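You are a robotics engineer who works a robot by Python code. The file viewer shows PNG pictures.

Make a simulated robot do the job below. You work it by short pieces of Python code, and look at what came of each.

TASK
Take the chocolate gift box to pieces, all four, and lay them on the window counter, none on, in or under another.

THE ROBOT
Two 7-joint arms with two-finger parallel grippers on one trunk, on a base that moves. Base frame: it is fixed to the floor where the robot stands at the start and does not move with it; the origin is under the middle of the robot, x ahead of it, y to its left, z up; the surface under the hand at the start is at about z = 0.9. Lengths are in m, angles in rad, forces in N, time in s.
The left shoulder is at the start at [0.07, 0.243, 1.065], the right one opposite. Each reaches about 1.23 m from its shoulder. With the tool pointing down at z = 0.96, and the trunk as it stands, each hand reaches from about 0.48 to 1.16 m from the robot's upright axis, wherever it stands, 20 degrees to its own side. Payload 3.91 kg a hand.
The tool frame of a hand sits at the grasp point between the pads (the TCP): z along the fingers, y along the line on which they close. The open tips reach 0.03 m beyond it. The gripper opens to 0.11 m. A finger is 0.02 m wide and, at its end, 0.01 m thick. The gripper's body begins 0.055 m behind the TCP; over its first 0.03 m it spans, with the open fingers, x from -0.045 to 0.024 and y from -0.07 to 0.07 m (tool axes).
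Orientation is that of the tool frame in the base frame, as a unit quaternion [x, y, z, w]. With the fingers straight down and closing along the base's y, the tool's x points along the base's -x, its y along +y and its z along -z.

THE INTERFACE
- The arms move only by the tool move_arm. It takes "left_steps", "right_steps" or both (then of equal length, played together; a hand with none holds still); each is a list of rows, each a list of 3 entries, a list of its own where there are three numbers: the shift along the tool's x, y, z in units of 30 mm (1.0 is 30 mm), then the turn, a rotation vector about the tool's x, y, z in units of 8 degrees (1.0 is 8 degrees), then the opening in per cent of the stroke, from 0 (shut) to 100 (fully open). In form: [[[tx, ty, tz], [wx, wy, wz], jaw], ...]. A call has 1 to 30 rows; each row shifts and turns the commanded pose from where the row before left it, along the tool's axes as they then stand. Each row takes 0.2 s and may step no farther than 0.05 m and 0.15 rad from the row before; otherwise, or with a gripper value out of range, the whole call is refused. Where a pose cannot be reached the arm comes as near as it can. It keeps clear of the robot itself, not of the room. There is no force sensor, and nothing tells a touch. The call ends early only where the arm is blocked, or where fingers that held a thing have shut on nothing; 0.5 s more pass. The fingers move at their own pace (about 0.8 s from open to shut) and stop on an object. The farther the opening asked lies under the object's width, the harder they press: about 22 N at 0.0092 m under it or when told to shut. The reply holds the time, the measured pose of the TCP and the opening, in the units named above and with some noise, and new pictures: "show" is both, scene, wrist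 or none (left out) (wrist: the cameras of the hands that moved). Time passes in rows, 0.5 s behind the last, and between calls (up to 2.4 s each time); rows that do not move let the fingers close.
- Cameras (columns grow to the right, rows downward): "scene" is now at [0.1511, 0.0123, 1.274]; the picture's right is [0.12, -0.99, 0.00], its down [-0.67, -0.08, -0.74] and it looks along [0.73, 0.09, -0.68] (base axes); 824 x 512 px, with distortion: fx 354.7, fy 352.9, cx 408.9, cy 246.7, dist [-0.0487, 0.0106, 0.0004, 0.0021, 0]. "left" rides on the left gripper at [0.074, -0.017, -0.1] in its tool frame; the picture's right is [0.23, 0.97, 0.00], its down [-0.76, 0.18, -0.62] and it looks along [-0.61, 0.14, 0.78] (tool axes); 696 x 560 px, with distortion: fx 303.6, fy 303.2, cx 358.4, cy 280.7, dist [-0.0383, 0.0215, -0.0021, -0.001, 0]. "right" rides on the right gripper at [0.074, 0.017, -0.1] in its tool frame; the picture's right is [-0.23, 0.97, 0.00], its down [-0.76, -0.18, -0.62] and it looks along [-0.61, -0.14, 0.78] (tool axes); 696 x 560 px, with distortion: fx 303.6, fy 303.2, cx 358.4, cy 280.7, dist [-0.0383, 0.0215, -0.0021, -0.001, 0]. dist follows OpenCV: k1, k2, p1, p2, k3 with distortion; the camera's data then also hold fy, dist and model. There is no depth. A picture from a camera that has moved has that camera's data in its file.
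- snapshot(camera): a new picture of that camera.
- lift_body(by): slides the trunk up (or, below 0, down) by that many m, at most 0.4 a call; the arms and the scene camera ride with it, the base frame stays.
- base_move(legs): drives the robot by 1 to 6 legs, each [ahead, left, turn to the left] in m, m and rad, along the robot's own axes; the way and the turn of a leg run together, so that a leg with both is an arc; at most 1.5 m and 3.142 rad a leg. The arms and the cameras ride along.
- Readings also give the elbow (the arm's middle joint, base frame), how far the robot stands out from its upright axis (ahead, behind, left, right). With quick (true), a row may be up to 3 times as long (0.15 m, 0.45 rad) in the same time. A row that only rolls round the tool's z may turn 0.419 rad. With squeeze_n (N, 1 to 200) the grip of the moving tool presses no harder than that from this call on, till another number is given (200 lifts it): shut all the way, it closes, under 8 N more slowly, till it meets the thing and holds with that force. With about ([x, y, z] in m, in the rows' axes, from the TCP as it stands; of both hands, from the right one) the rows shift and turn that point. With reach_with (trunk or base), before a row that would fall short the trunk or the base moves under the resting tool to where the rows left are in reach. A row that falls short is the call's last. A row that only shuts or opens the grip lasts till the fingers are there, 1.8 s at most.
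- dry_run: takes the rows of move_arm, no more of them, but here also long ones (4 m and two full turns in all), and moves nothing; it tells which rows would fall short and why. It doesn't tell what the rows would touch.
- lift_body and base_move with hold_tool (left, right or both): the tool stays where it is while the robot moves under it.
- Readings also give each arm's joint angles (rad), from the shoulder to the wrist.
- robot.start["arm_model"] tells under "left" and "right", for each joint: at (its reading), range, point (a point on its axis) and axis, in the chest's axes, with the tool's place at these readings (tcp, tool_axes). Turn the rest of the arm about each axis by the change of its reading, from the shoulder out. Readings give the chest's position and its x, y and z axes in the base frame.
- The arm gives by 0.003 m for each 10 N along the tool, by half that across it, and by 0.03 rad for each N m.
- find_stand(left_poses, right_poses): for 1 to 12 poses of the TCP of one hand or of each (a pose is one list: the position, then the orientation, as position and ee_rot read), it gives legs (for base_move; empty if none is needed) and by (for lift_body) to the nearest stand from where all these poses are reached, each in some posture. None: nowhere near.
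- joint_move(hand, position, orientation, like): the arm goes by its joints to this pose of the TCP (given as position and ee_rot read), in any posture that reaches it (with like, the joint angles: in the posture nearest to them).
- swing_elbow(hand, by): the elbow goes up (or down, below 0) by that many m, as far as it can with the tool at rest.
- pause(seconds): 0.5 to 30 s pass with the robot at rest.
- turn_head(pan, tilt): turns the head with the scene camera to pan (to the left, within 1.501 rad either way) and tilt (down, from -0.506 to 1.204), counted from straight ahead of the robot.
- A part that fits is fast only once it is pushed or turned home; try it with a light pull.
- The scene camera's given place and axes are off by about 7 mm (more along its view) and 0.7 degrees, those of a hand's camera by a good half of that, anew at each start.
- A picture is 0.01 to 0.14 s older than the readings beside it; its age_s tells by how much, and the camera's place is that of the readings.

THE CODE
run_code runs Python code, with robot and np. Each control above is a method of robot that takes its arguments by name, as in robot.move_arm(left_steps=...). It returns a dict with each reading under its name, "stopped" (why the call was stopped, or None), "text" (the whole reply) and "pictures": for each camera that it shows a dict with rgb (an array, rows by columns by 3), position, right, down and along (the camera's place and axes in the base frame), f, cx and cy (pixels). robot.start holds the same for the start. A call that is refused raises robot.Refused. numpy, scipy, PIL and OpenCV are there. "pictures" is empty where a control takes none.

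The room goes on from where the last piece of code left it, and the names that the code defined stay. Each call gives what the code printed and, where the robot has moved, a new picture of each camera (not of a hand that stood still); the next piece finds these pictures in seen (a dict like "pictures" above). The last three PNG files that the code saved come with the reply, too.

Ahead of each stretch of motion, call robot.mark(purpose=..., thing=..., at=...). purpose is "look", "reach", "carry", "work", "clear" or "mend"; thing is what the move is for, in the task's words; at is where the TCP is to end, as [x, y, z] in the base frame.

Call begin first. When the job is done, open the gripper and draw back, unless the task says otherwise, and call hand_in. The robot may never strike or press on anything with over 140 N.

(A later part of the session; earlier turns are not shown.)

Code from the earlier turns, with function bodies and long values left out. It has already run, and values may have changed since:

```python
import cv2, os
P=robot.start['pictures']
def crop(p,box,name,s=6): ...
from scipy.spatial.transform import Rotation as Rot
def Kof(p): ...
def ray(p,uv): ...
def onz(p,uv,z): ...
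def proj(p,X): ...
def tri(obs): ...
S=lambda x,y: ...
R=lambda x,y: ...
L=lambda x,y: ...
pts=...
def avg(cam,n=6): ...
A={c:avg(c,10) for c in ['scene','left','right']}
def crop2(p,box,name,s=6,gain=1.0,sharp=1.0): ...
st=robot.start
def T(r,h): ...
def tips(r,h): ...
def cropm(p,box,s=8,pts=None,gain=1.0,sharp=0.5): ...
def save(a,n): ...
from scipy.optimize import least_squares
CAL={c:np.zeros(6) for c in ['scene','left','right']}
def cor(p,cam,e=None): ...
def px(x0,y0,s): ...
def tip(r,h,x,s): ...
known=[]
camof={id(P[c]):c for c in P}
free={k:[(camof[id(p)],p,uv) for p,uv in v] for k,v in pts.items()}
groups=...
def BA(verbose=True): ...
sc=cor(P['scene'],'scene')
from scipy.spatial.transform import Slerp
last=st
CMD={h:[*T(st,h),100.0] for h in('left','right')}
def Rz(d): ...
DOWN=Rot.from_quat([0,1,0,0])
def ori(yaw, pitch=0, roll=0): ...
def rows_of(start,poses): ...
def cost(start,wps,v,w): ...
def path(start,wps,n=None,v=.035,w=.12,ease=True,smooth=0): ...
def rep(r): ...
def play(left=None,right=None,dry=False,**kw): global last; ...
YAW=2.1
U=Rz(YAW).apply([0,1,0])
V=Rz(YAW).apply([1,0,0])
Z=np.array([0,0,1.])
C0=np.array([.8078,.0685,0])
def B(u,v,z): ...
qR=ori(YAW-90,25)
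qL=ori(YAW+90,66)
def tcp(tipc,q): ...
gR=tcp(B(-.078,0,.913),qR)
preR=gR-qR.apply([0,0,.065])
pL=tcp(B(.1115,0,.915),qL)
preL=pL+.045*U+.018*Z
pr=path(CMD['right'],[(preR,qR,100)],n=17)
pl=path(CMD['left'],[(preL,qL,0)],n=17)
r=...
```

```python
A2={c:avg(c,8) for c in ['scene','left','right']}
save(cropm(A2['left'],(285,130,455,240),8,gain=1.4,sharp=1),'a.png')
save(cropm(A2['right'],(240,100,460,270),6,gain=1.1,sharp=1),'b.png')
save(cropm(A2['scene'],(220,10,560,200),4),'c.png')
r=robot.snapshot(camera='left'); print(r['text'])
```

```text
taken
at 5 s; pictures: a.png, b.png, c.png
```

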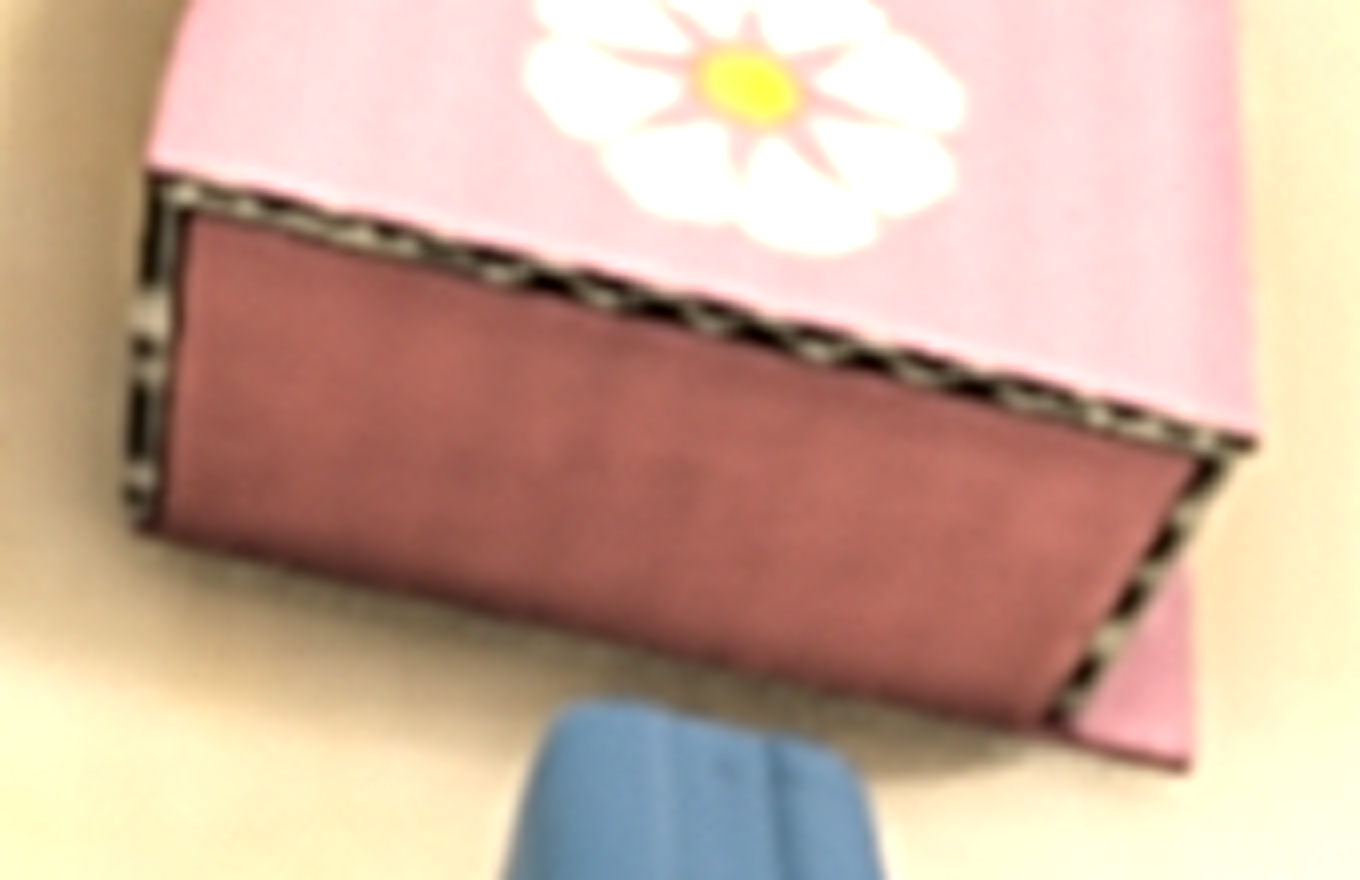

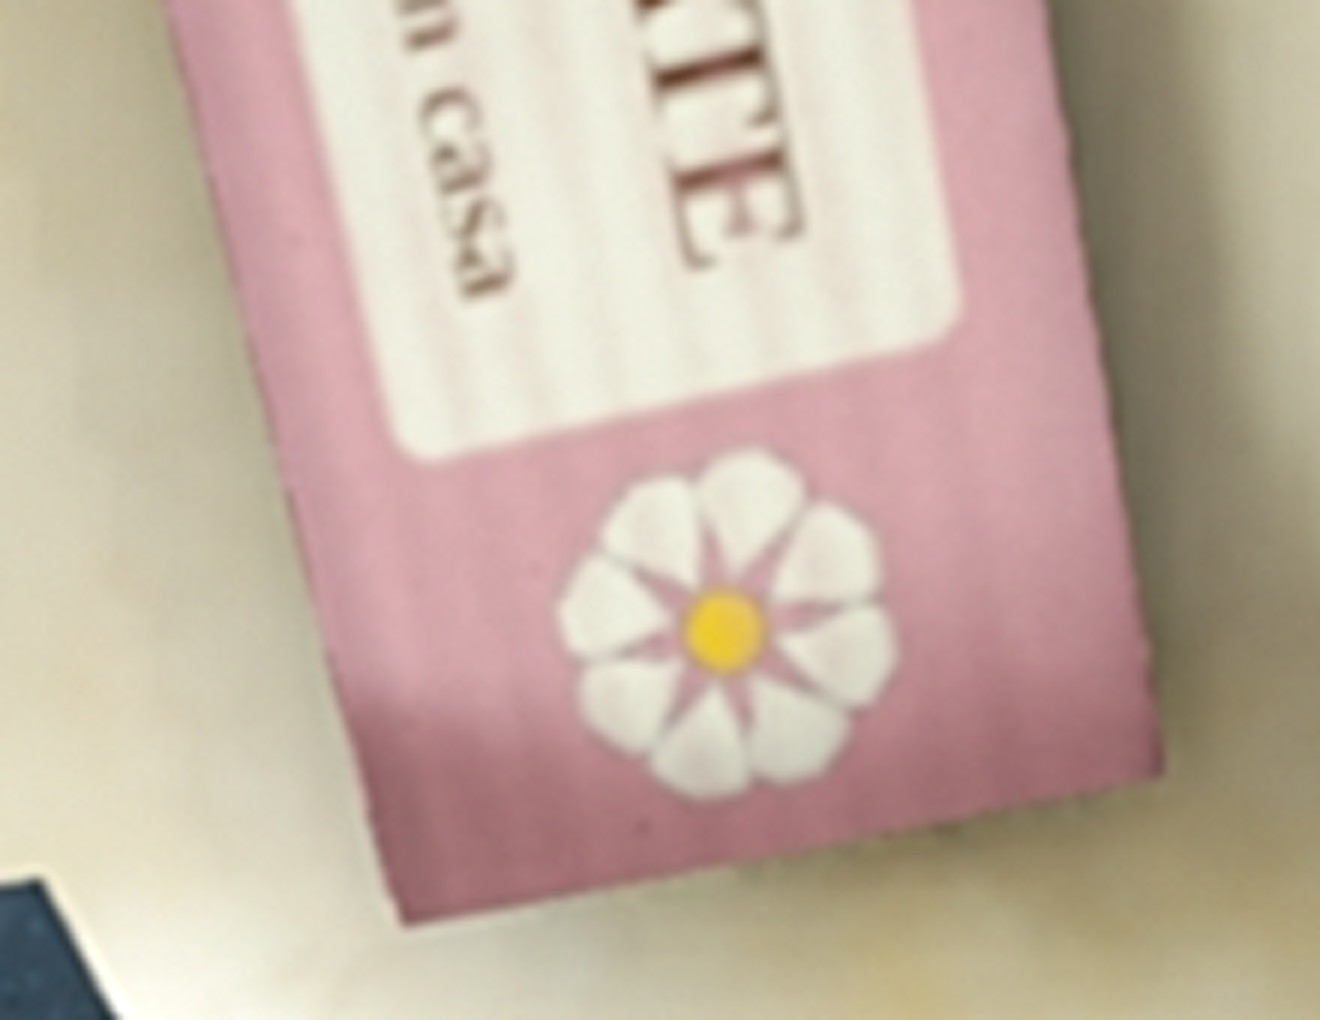

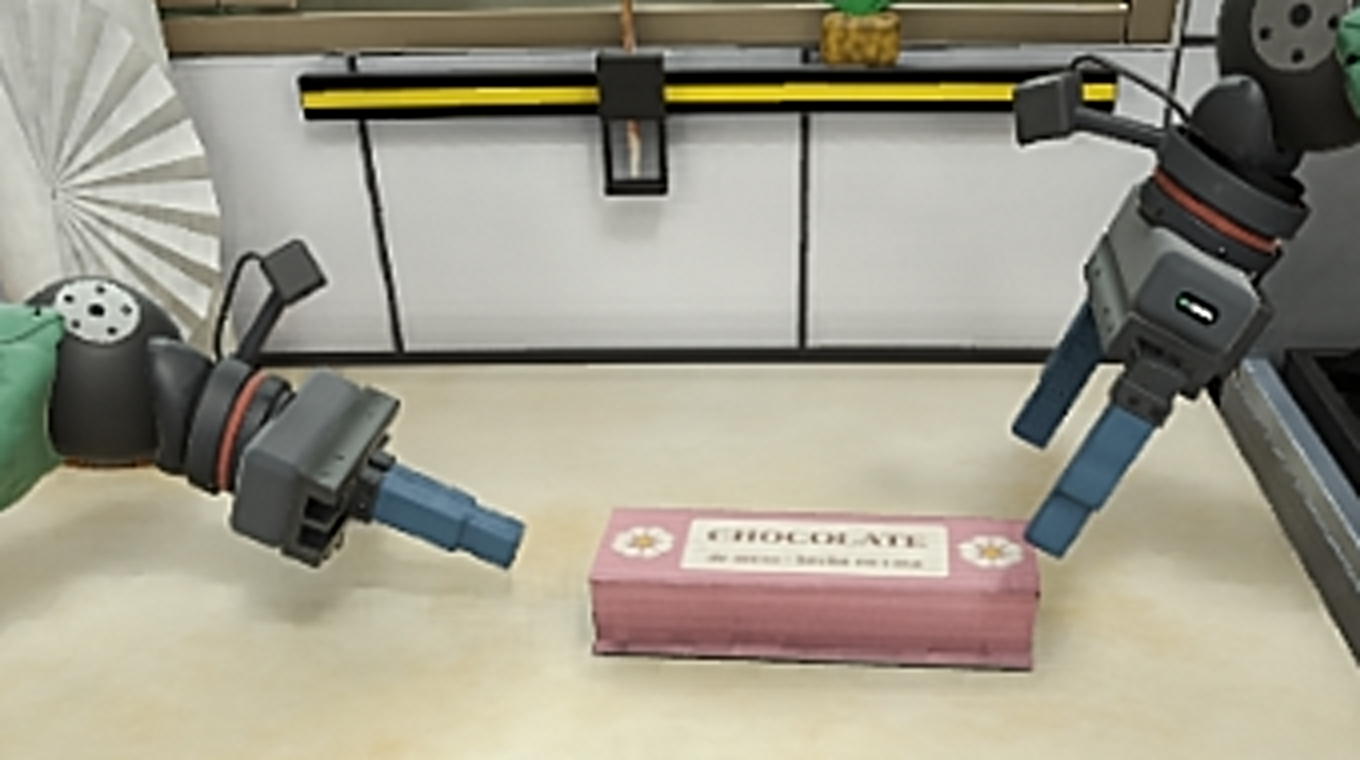

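```python
fl=px(285,130,8); fr=px(240,100,6)
free['flowerL'].append(('left',A2['left'],fl(748,87)))
free['top near L'].append(('left',A2['left'],fl(1260,432)))
free['top far L'].append(('left',A2['left'],fl(146,167)))
free['flange L'].append(('left',A2['left'],fl(1194,760)))
free['flowerR'].append(('right',A2['right'],fr(723,632)))
free['top near R'].append(('right',A2['right'],fr(403,928)))
free['top far R'].append(('right',A2['right'],fr(1167,773)))
def yellow(p,uv,r=6):
    u,v=map(int,uv); a=p['rgb'][max(v-r,0):v+r+1,u-r:u+r+1].astype(float); m=np.clip(a[...,1]-a[...,2]-25,0,None)
    yy,xx=np.mgrid[max(v-r,0):v+r+1,u-r:u+r+1]; return ((m*xx).sum()/m.sum(),(m*yy).sum()/m.sum())
print(yellow(A2['left'],(391,7)))
free['flowerR'].append(('left',A2['left'],yellow(A2['left'],(391,7))))
X=BA()
def rect(p,o,a,b,ra,rb,res=.0001,gain=1.3):
    aa=np.arange(*ra,res);bb=np.arange(*rb,res)[::-1]
    G=o+aa[None,:,None]*a+bb[:,None,None]*b
    Y=G-p['position']; z=Y@p['along']; x=Y@p['right']/z; y=Y@p['down']/z
    k1,k2,p1,p2,k3=p['dist']; r2=x*x+y*y; k=1+k1*r2+k2*r2*r2
    u=p['f']*(x*k+2*p1*x*y+p2*(r2+2*x*x))+p['cx']; v=p['fy']*(y*k+p1*(r2+2*y*y)+2*p2*x*y)+p['cy']
    im=p['rgb'].astype(np.float32); im=im+.7*(im-cv2.GaussianBlur(im,(0,0),1.2))
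    return np.clip(gain*cv2.remap(im,u.astype(np.float32),v.astype(np.float32),cv2.INTER_CUBIC),0,255).astype(np.uint8)
o=(X['top near L']+X['top far L'])/2
save(rect(cor(A2['left'],'left'),o,-V,Z,(-.05,.06),(-.045,.005),gain=1.5),'a.png')
o=(X['top near L']+X['top near R'])/2
save(np.vstack([rect(cor(A[c],c),o,-U,Z,(-.12,.12),(-.06,.005),.00016,1.2) for c in('scene','left','right')]),'b.png')
o=(X['flange L']+X['flange R'])/2
save(np.vstack([rect(cor(A[c],c),o,-U,V,(-.12,.12),(-.01,.03),.00016,1.2) for c in('scene','left','right')]),'c.png')
```

```text
(np.float64(390.8178913738019), np.float64(6.166932907348243))
{'scene': array([-0.0014,  0.0008, -0.0121, -0.0104, -0.01  ,  0.0033]), 'left': array([-0.0049, -0.0003,  0.0007,  0.0031, -0.0034, -0.0076]), 'right': array([-0.0002, -0.0019,  0.0009, -0.0001,  0.0053, -0.0053])} rms 0.7149823719467869 max 2.4168056614350775
flowerL [0.805  0.1564 0.9372]
flowerR [ 0.8117 -0.021   0.9368]
top near L [0.7649 0.1769 0.9368]
top far L [0.8437 0.1805 0.937 ]
top near R [ 0.7732 -0.0451  0.937 ]
top far R [ 0.8523 -0.0419  0.9369]
flange L [0.7537 0.1761 0.9012]
flange R [ 0.7628 -0.0455  0.9012]
label nearL [0.7781 0.1326 0.937 ]
label farL [0.8337 0.1349 0.9374]
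at 5 s; pictures: a.png, b.png, c.png
```

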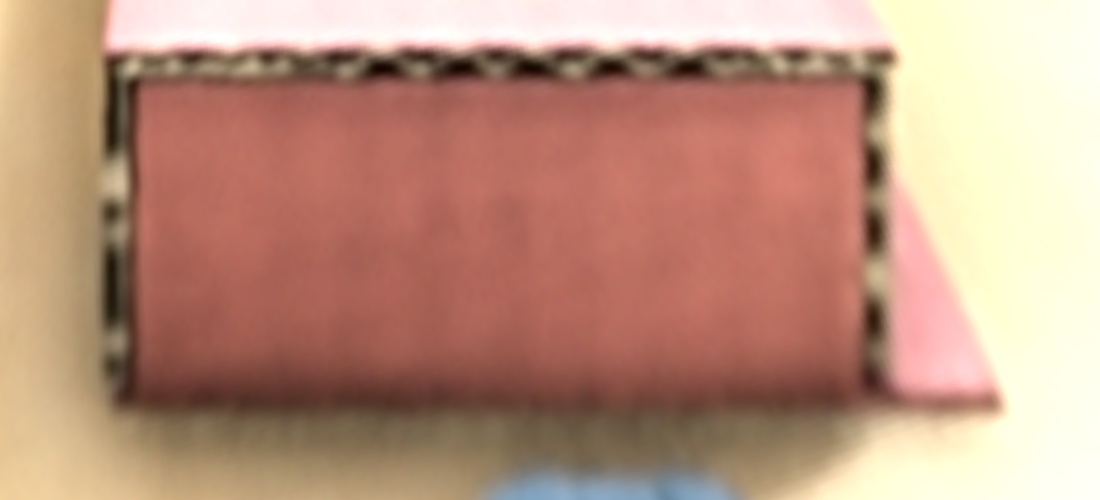

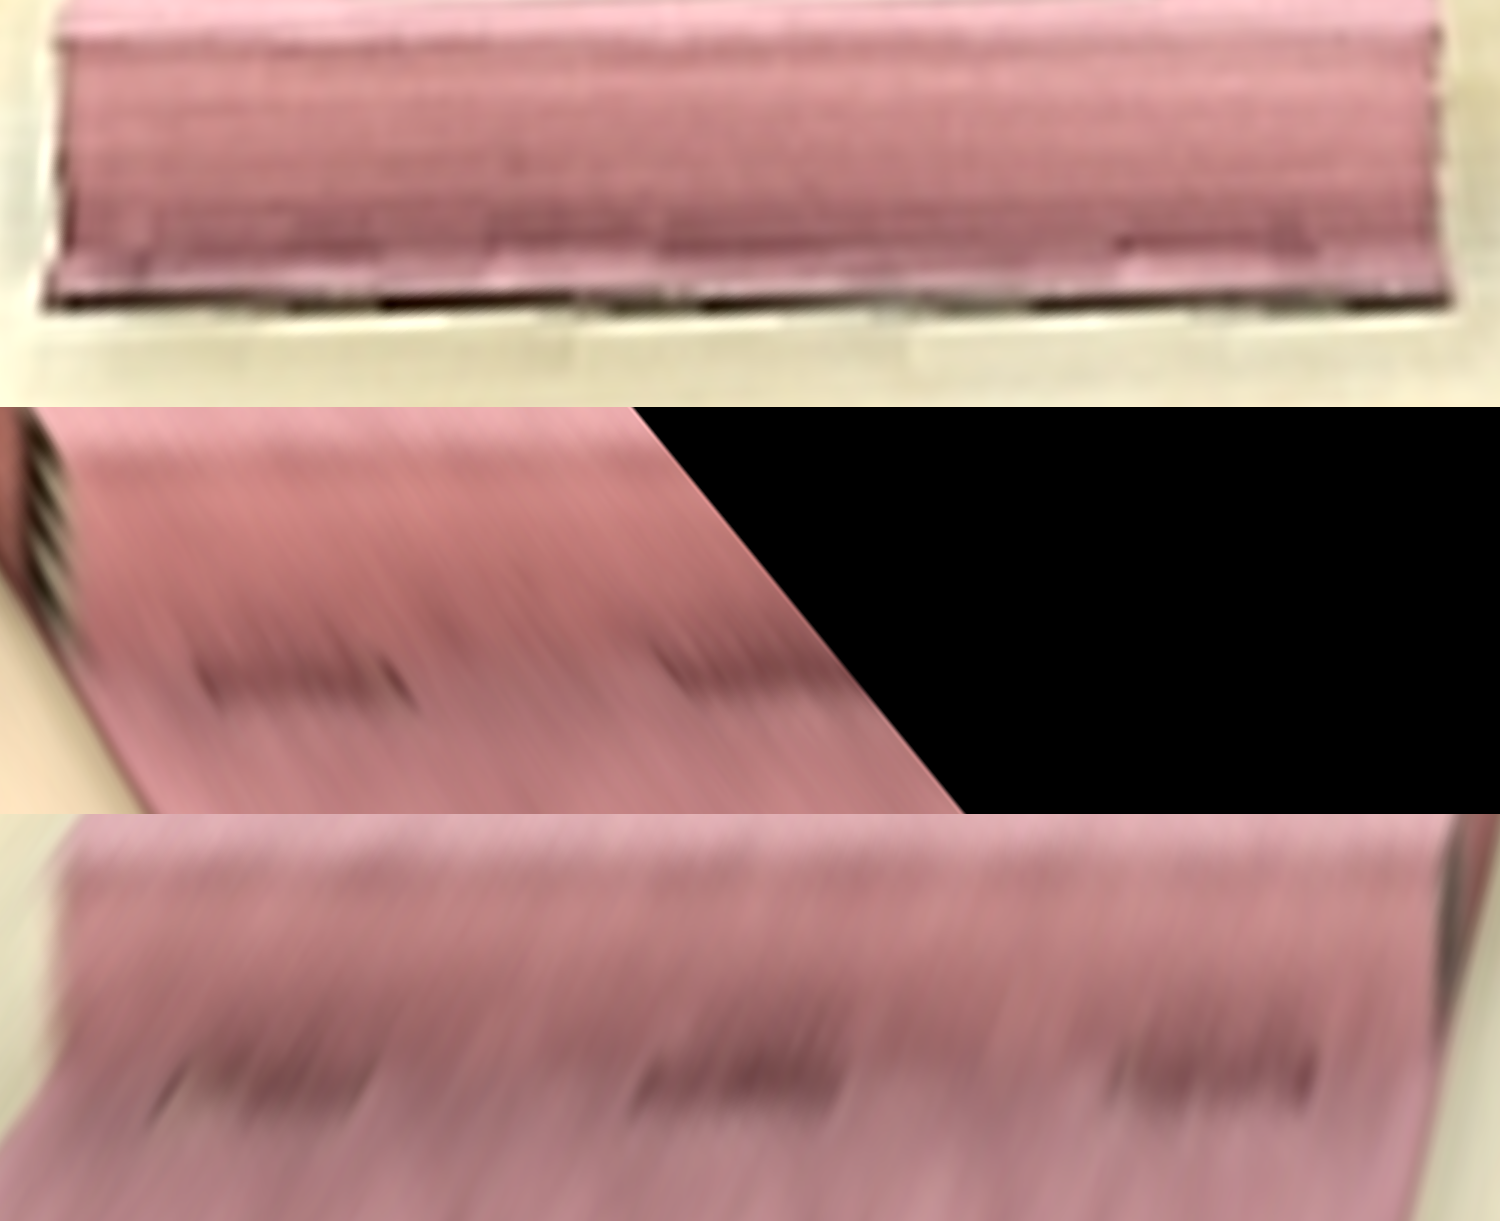

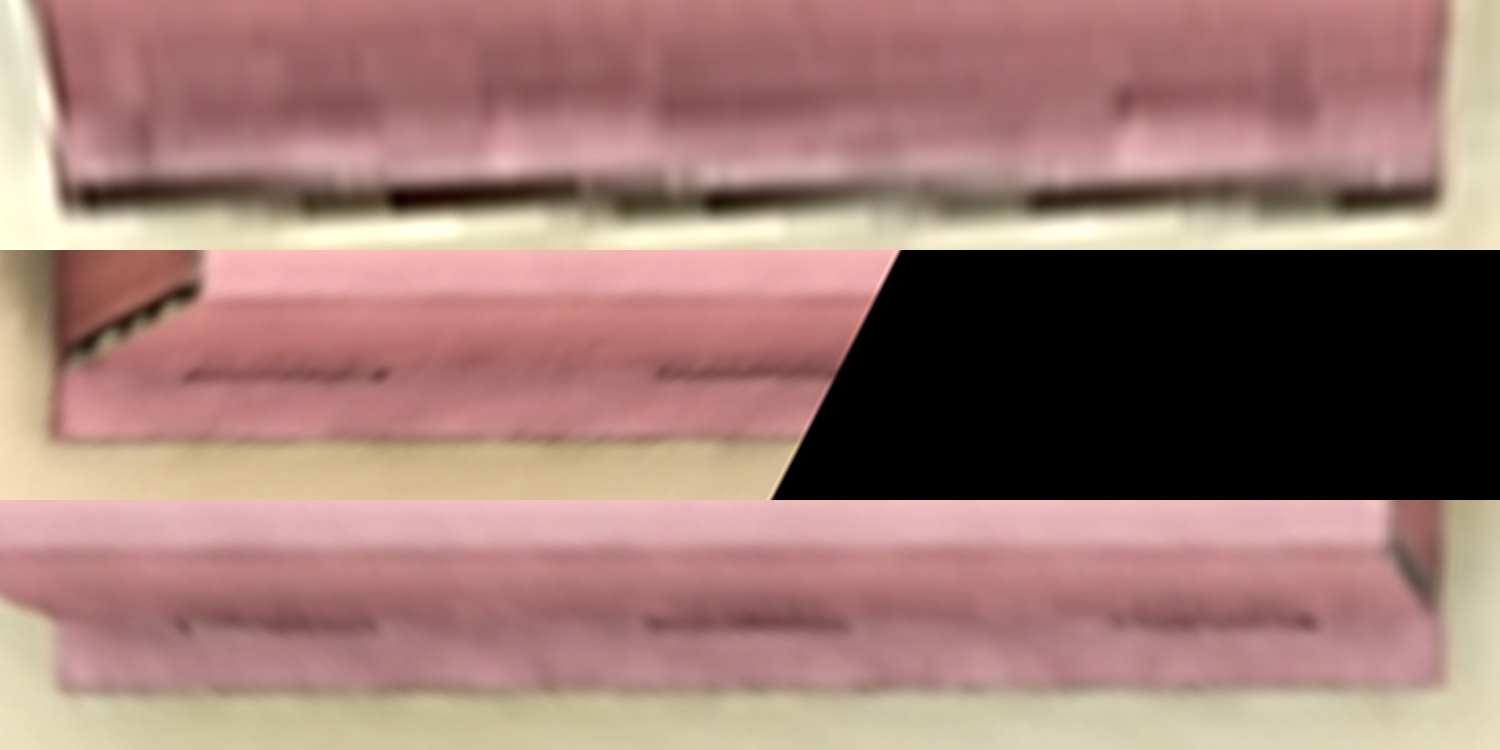

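```python
C0=np.mean([X[k] for k in('top near L','top far L','top near R','top far R')],0);C0[2]=0
YAW=2.2;U=Rz(YAW).apply([0,1,0]); V=Rz(YAW).apply([1,0,0])
qR=ori(YAW-90,20)
gR=tcp(B(.004,0,.914),qR)
robot.mark(purpose='reach',thing='cover of the chocolate gift box',at=list(map(float,gR)))
pr=path(CMD['right'],[(gR-qR.apply([0,0,.03])-.01*U,qR,100),(gR,qR,92)],v=.025,smooth=1)
r=play(right=pr+[(gR,qR,0)],squeeze_n=12)
w=r['right_grip_width']
if .072<w<.083:
    robot.mark(purpose='work',thing='cover of the chocolate gift box',at=list(map(float,gR+.01*Z)))
    r=play(right=path(CMD['right'],[(gR+.010*Z,qR,0)],n=3))
    p=avg('left',4); save(cropm(p,(270,60,470,250),6,gain=1.3,sharp=1),'a.png')
```

```text
t 8.0 stopped None
left [0.7985 0.2513 0.9458] err mm [-2.6 -1.   0.6] rot deg [0.1 0.2 0.1] w 0.0002 J [1.4, 1.058, -1.401, 1.719, 2.513, -0.967, 1.925] elb [0.3633, 0.6999, 1.0185]
right [0.8094 0.0622 0.9429] err mm [0.6 0.8 0.7] rot deg [-0.1 -0.  -0.1] w 0.0806 J [1.731, 0.459, -1.665, 1.628, -1.279, 1.222, -0.478] elb [0.5654, -0.4499, 1.1423]
t 8.9 stopped None
left [0.8007 0.2522 0.9461] err mm [-0.4 -0.1  0.9] rot deg [0.1 0.2 0.1] w 0.0002 J [1.4, 1.058, -1.401, 1.719, 2.513, -0.967, 1.925] elb [0.3633, 0.6999, 1.0185]
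right [0.8075 0.0608 0.954 ] err mm [-1.3 -0.6  1.8] rot deg [-0.2 -0.1 -0.2] w 0.0806 J [1.74, 0.459, -1.658, 1.625, -1.272, 1.234, -0.478] elb [0.5648, -0.4485, 1.1441]
at 9 s; pictures: scene, right, a.png
```

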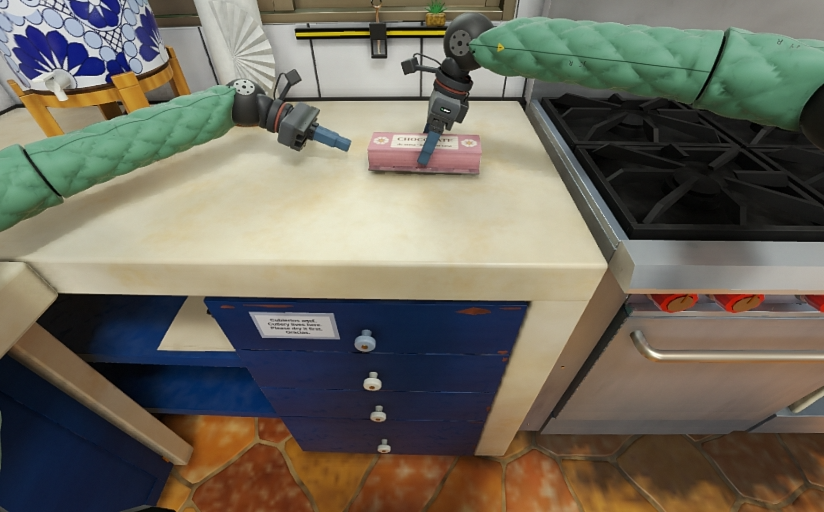

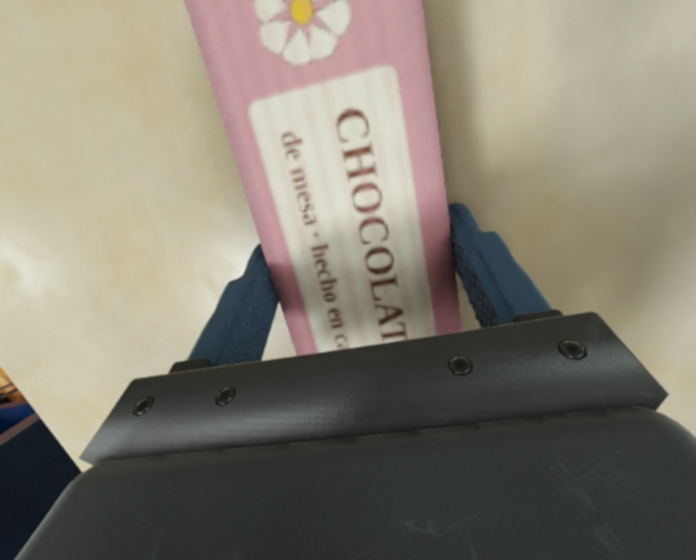

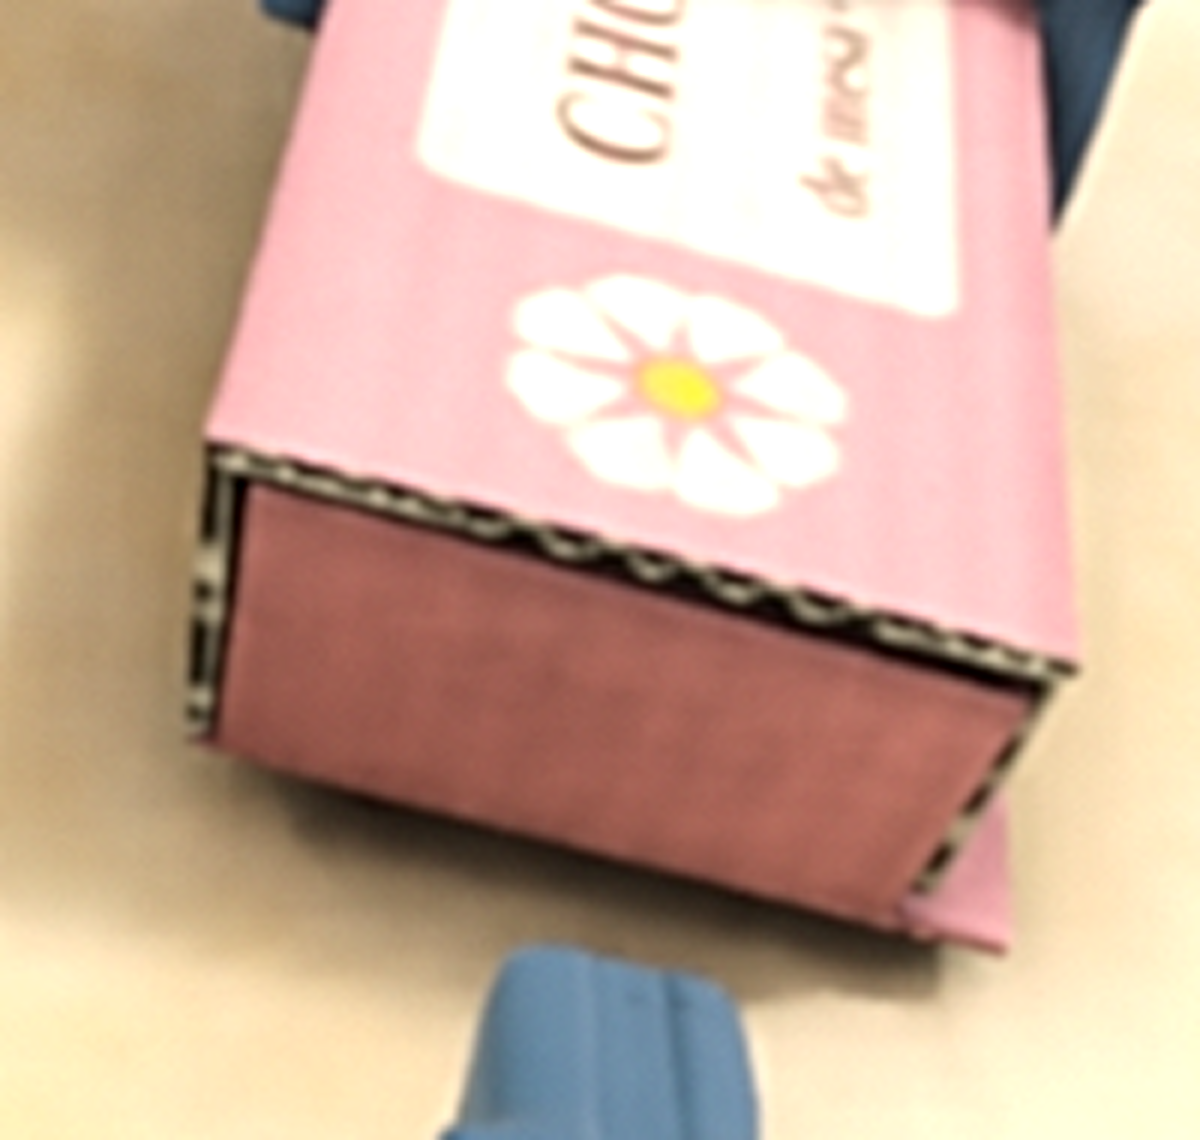

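```python
A3={c:avg(c,8) for c in ['scene','left','right']}
print(A2['left']['position'],A3['left']['position'])
o=(X['top near L']+X['top far L'])/2
p=dict(A2['left']);p['rgb']=A3['left']['rgb']
save(np.vstack([rect(cor(q,'left'),o,-V,Z,(-.055,.065),(-.045,.015),gain=1.5) for q in(A2['left'],p)]),'a.png')
save(np.vstack([cropm(q['scene'],(355,120,495,185),10,sharp=0) for q in(A2,A3)]),'b.png')
save(np.hstack([cropm(A3['left'],(290,120,340,200),14,gain=1.6,sharp=1),cropm(A3['left'],(405,155,455,235),14,gain=1.4,sharp=1)]),'c.png')
```

```text
[0.8154 0.3119 1.0539] [0.8169 0.3134 1.0547]
at 9 s; pictures: a.png, b.png, c.png
```

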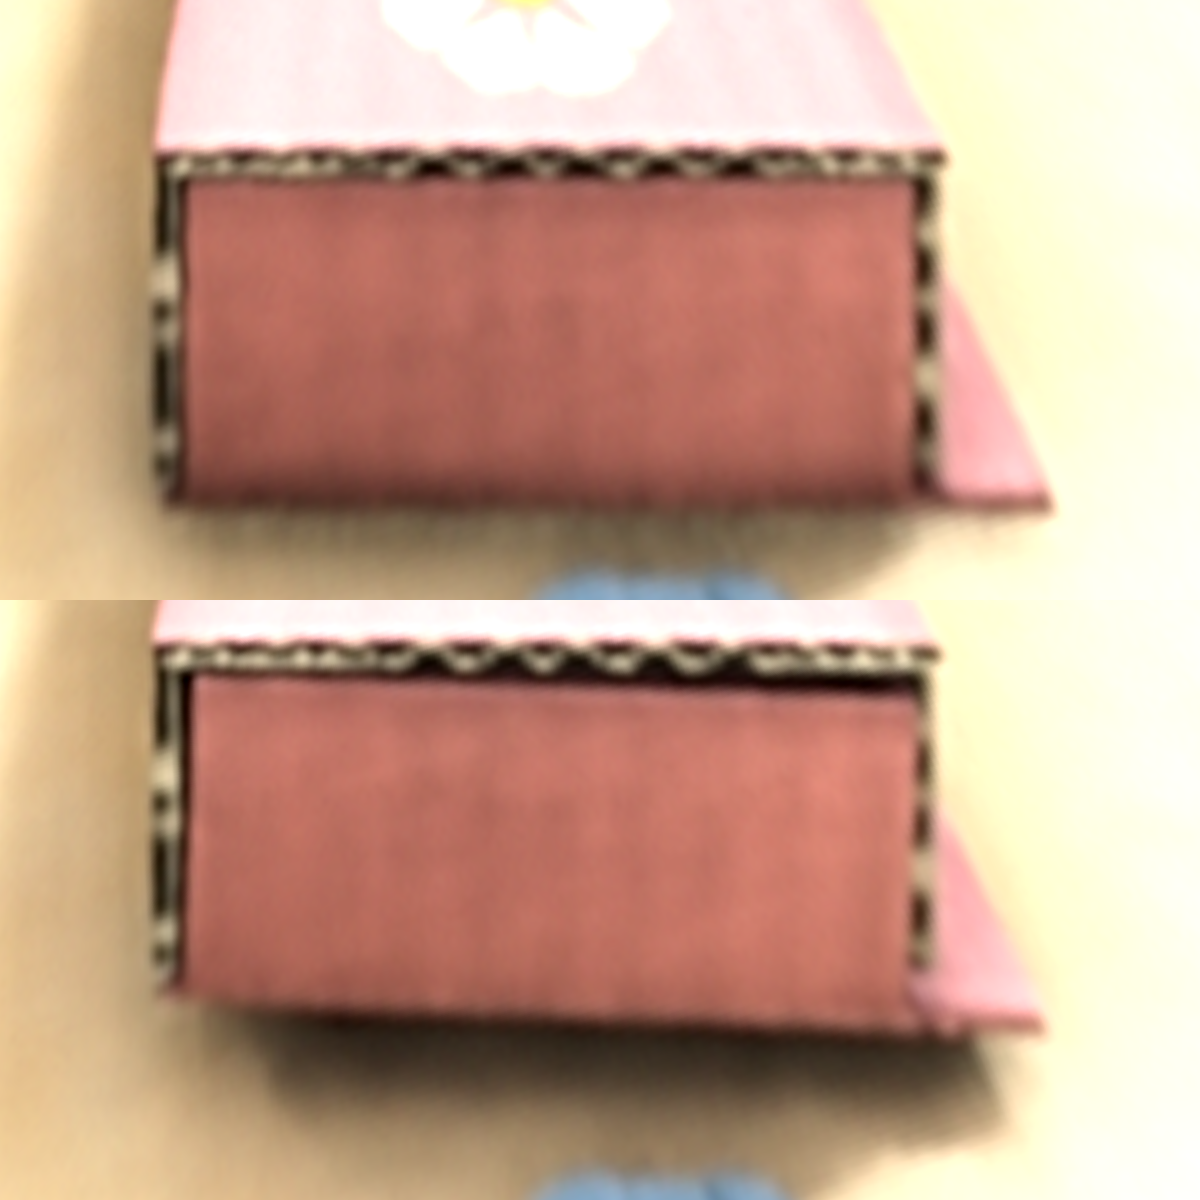

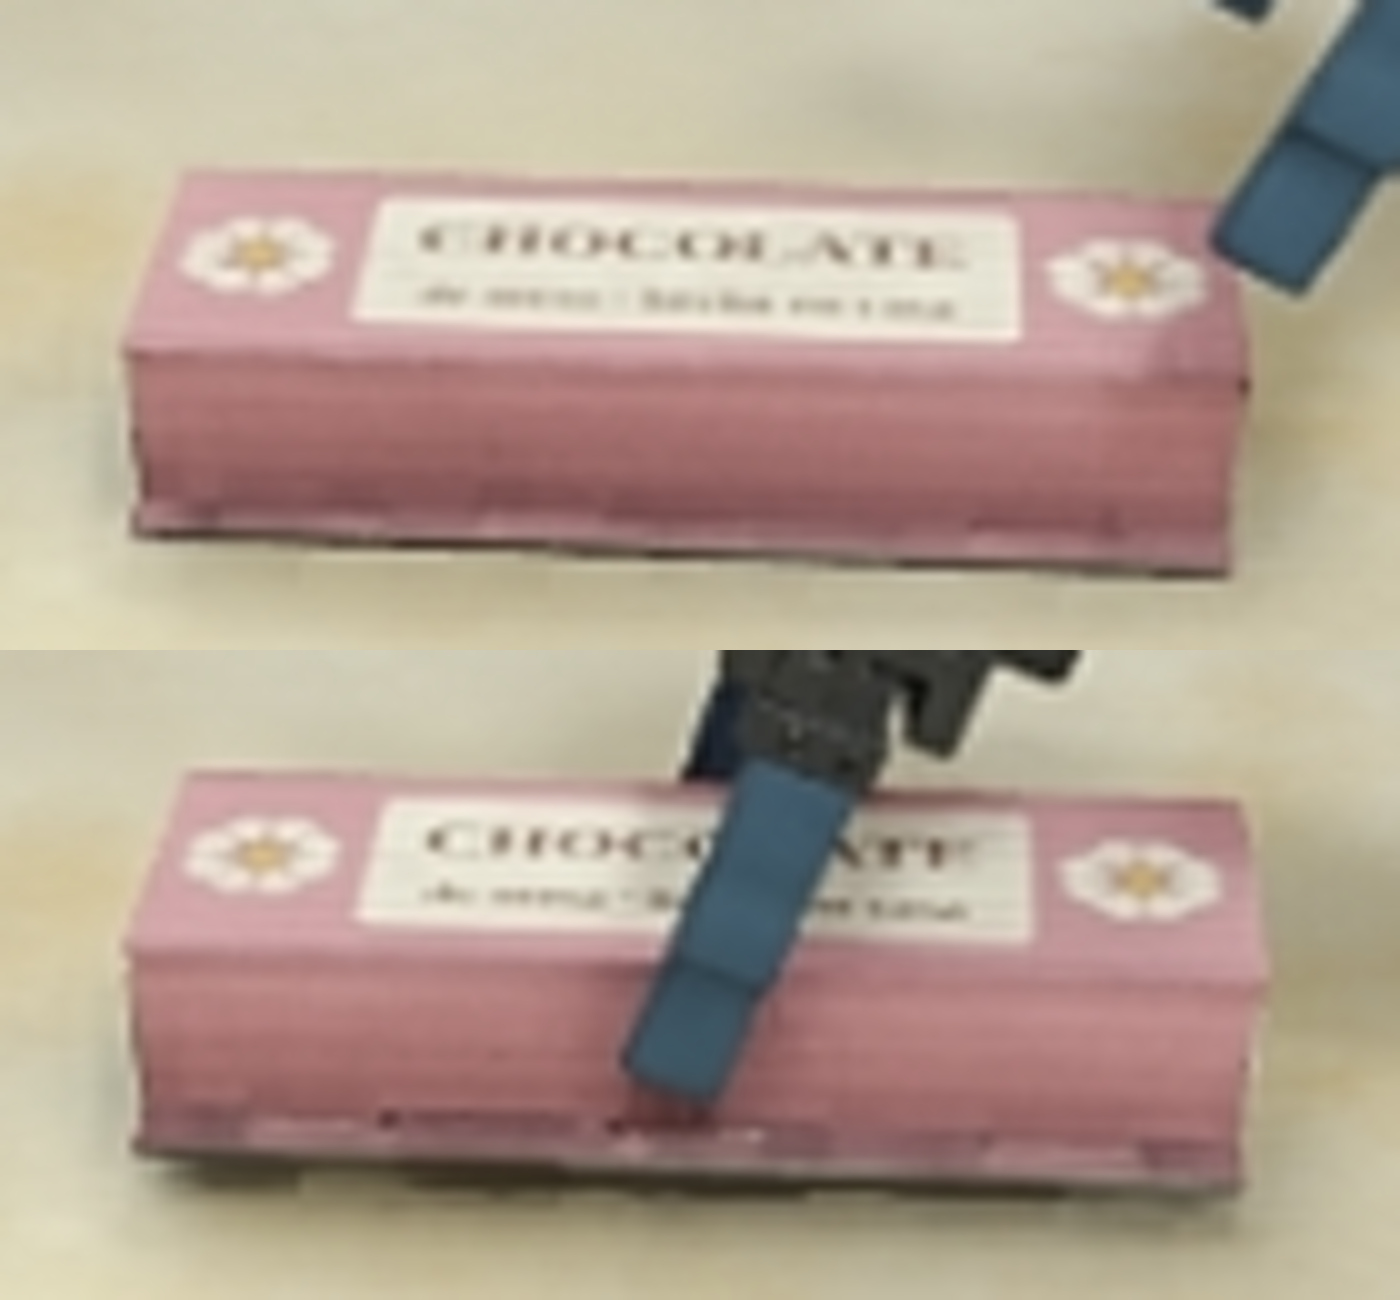

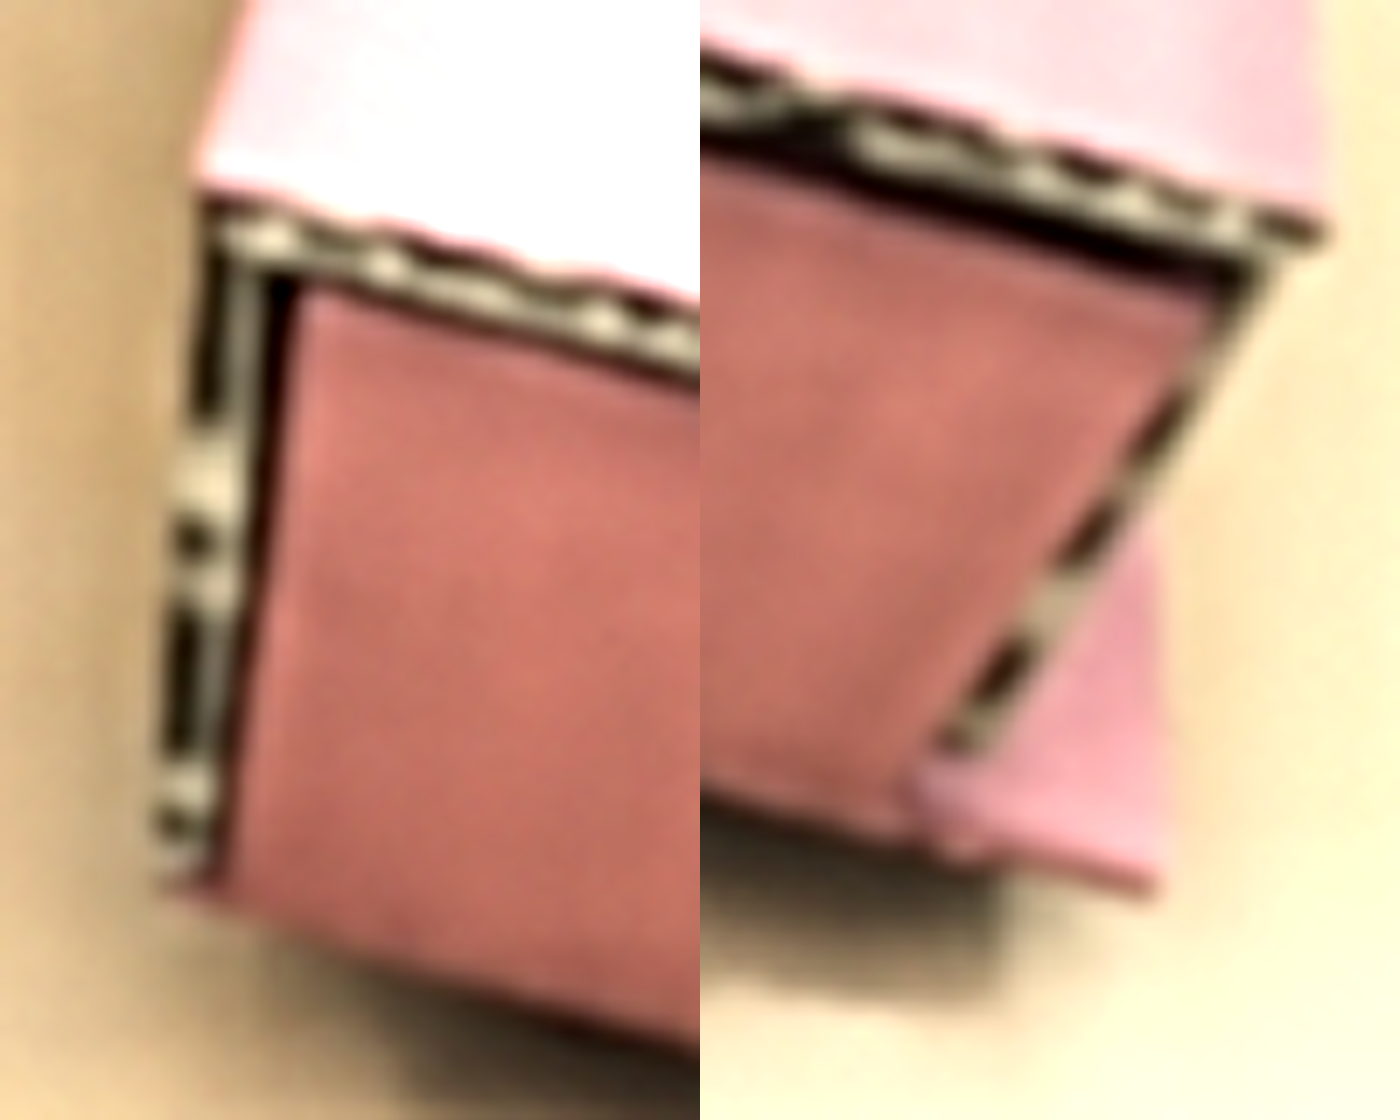

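```python
def avgf(cam,n=16):
    ps=[robot.snapshot(camera=cam)['pictures'][cam] for i in range(n)]
    p=dict(ps[-1]); p['rgb']=np.mean([q['rgb'].astype(np.float32) for q in ps],0)
    for k in('position','right','down','along'): p[k]=np.mean([q[k] for q in ps],0)
    return p
F=avgf('left',30)
def rl(a,s=1.0,n=25):
    a=(a/255.)**2.2+1e-4; e=a.copy()
    for i in range(n): e*=cv2.GaussianBlur(a/cv2.GaussianBlur(e,(0,0),s),(0,0),s)
    return 255*e**(1/2.2)
G=dict(F);G['rgb']=rl(F['rgb'],.9,15)
save(cropm(G,(290,115,455,235),9,gain=1.45,sharp=0),'a.png')
a=rect(cor(F,'left'),o,-V,Z,(-.048,.058),(-.036,-.012),res=.00007,gain=1).astype(float)
b=rect(cor(A2['left'],'left'),o,-V,Z,(-.048,.058),(-.044,-.020),res=.00007,gain=1).astype(float)
save(np.clip((np.vstack([a,b])-np.array([50,20,20]))*2.8,0,255).astype(np.uint8),'b.png')
Fs=avgf('scene',20)
save(cropm(Fs,(360,150,490,182),12,gain=1.4,sharp=0),'c.png')
```

```text
at 9 s; pictures: a.png, b.png, c.png
```

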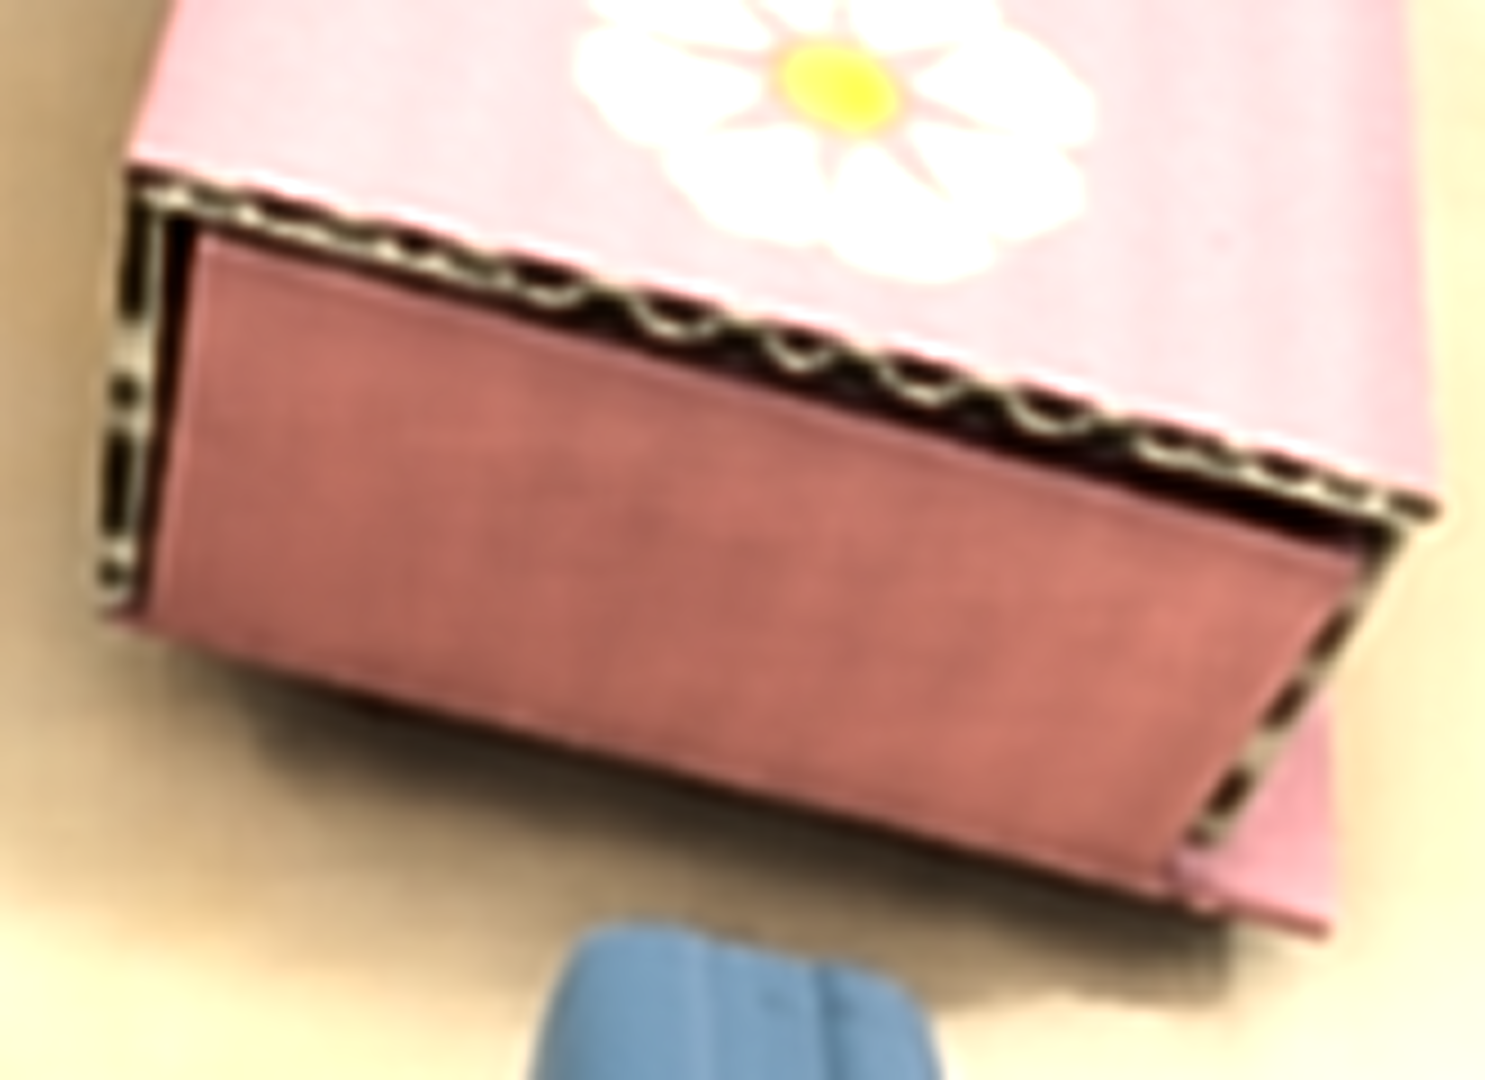

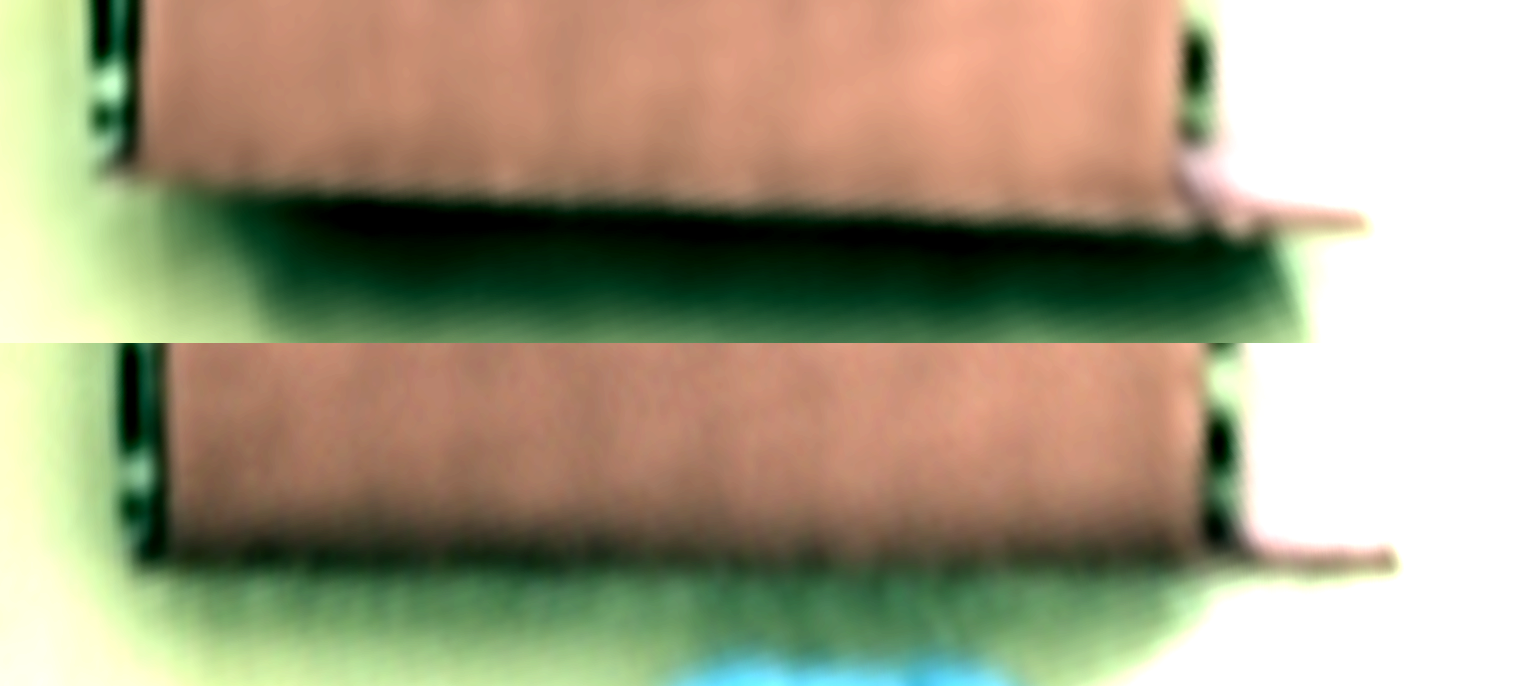

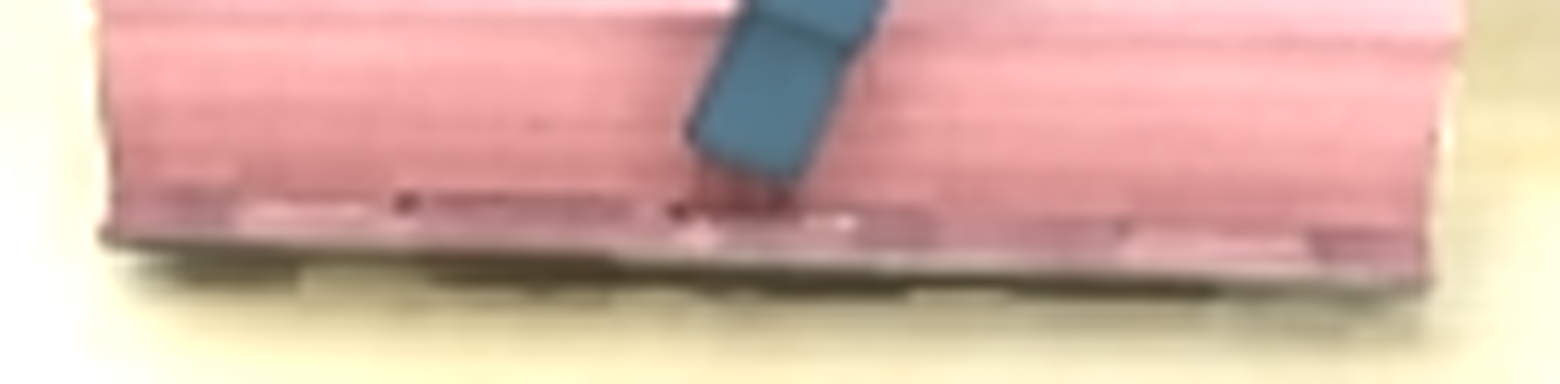

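```python
qL=ori(YAW+90,70)
t1=tcp(B(.124,0,.925),qL); t2=tcp(B(.109,0,.925),qL)
robot.mark(purpose='work',thing='inner tray of the chocolate gift box',at=list(map(float,t2)))
pl=path(CMD['left'],[(t1,qL,0)],n=3,ease=False)+path((t1,qL,0),[(t2,qL,0)],n=3,ease=False)
r=play(left=pl)
A4={c:avg(c,6) for c in ['scene','left','right']}
save(cropm(A4['left'],(270,110,490,290),6,gain=1.3,sharp=1),'a.png')
save(np.vstack([cropm(q['scene'],(345,120,505,185),9,sharp=0) for q in(A3,A4)]),'b.png')
print(yellow(A3['right'],(301,12),14),yellow(A4['right'],(301,12),14))
```

```text
t 10.6 stopped None
left [0.8013 0.205  0.9362] err mm [-2.   0.3  0.9] rot deg [ 0.2 -0.  -0.1] w 0.0002 J [1.372, 1.009, -1.4, 1.735, 2.552, -0.88, 1.899] elb [0.3838, 0.6799, 1.0053]
right [0.8075 0.0606 0.9541] err mm [-1.3 -0.8  1.9] rot deg [-0.2  0.   0. ] w 0.0805 J [1.744, 0.459, -1.656, 1.625, -1.271, 1.237, -0.478] elb [0.565, -0.4501, 1.1446]
(np.float64(300.51676596275615), np.float64(10.656695467731371)) (np.float64(300.24936900555275), np.float64(10.80357514030347))
at 11 s; pictures: scene, left, a.png, b.png
```

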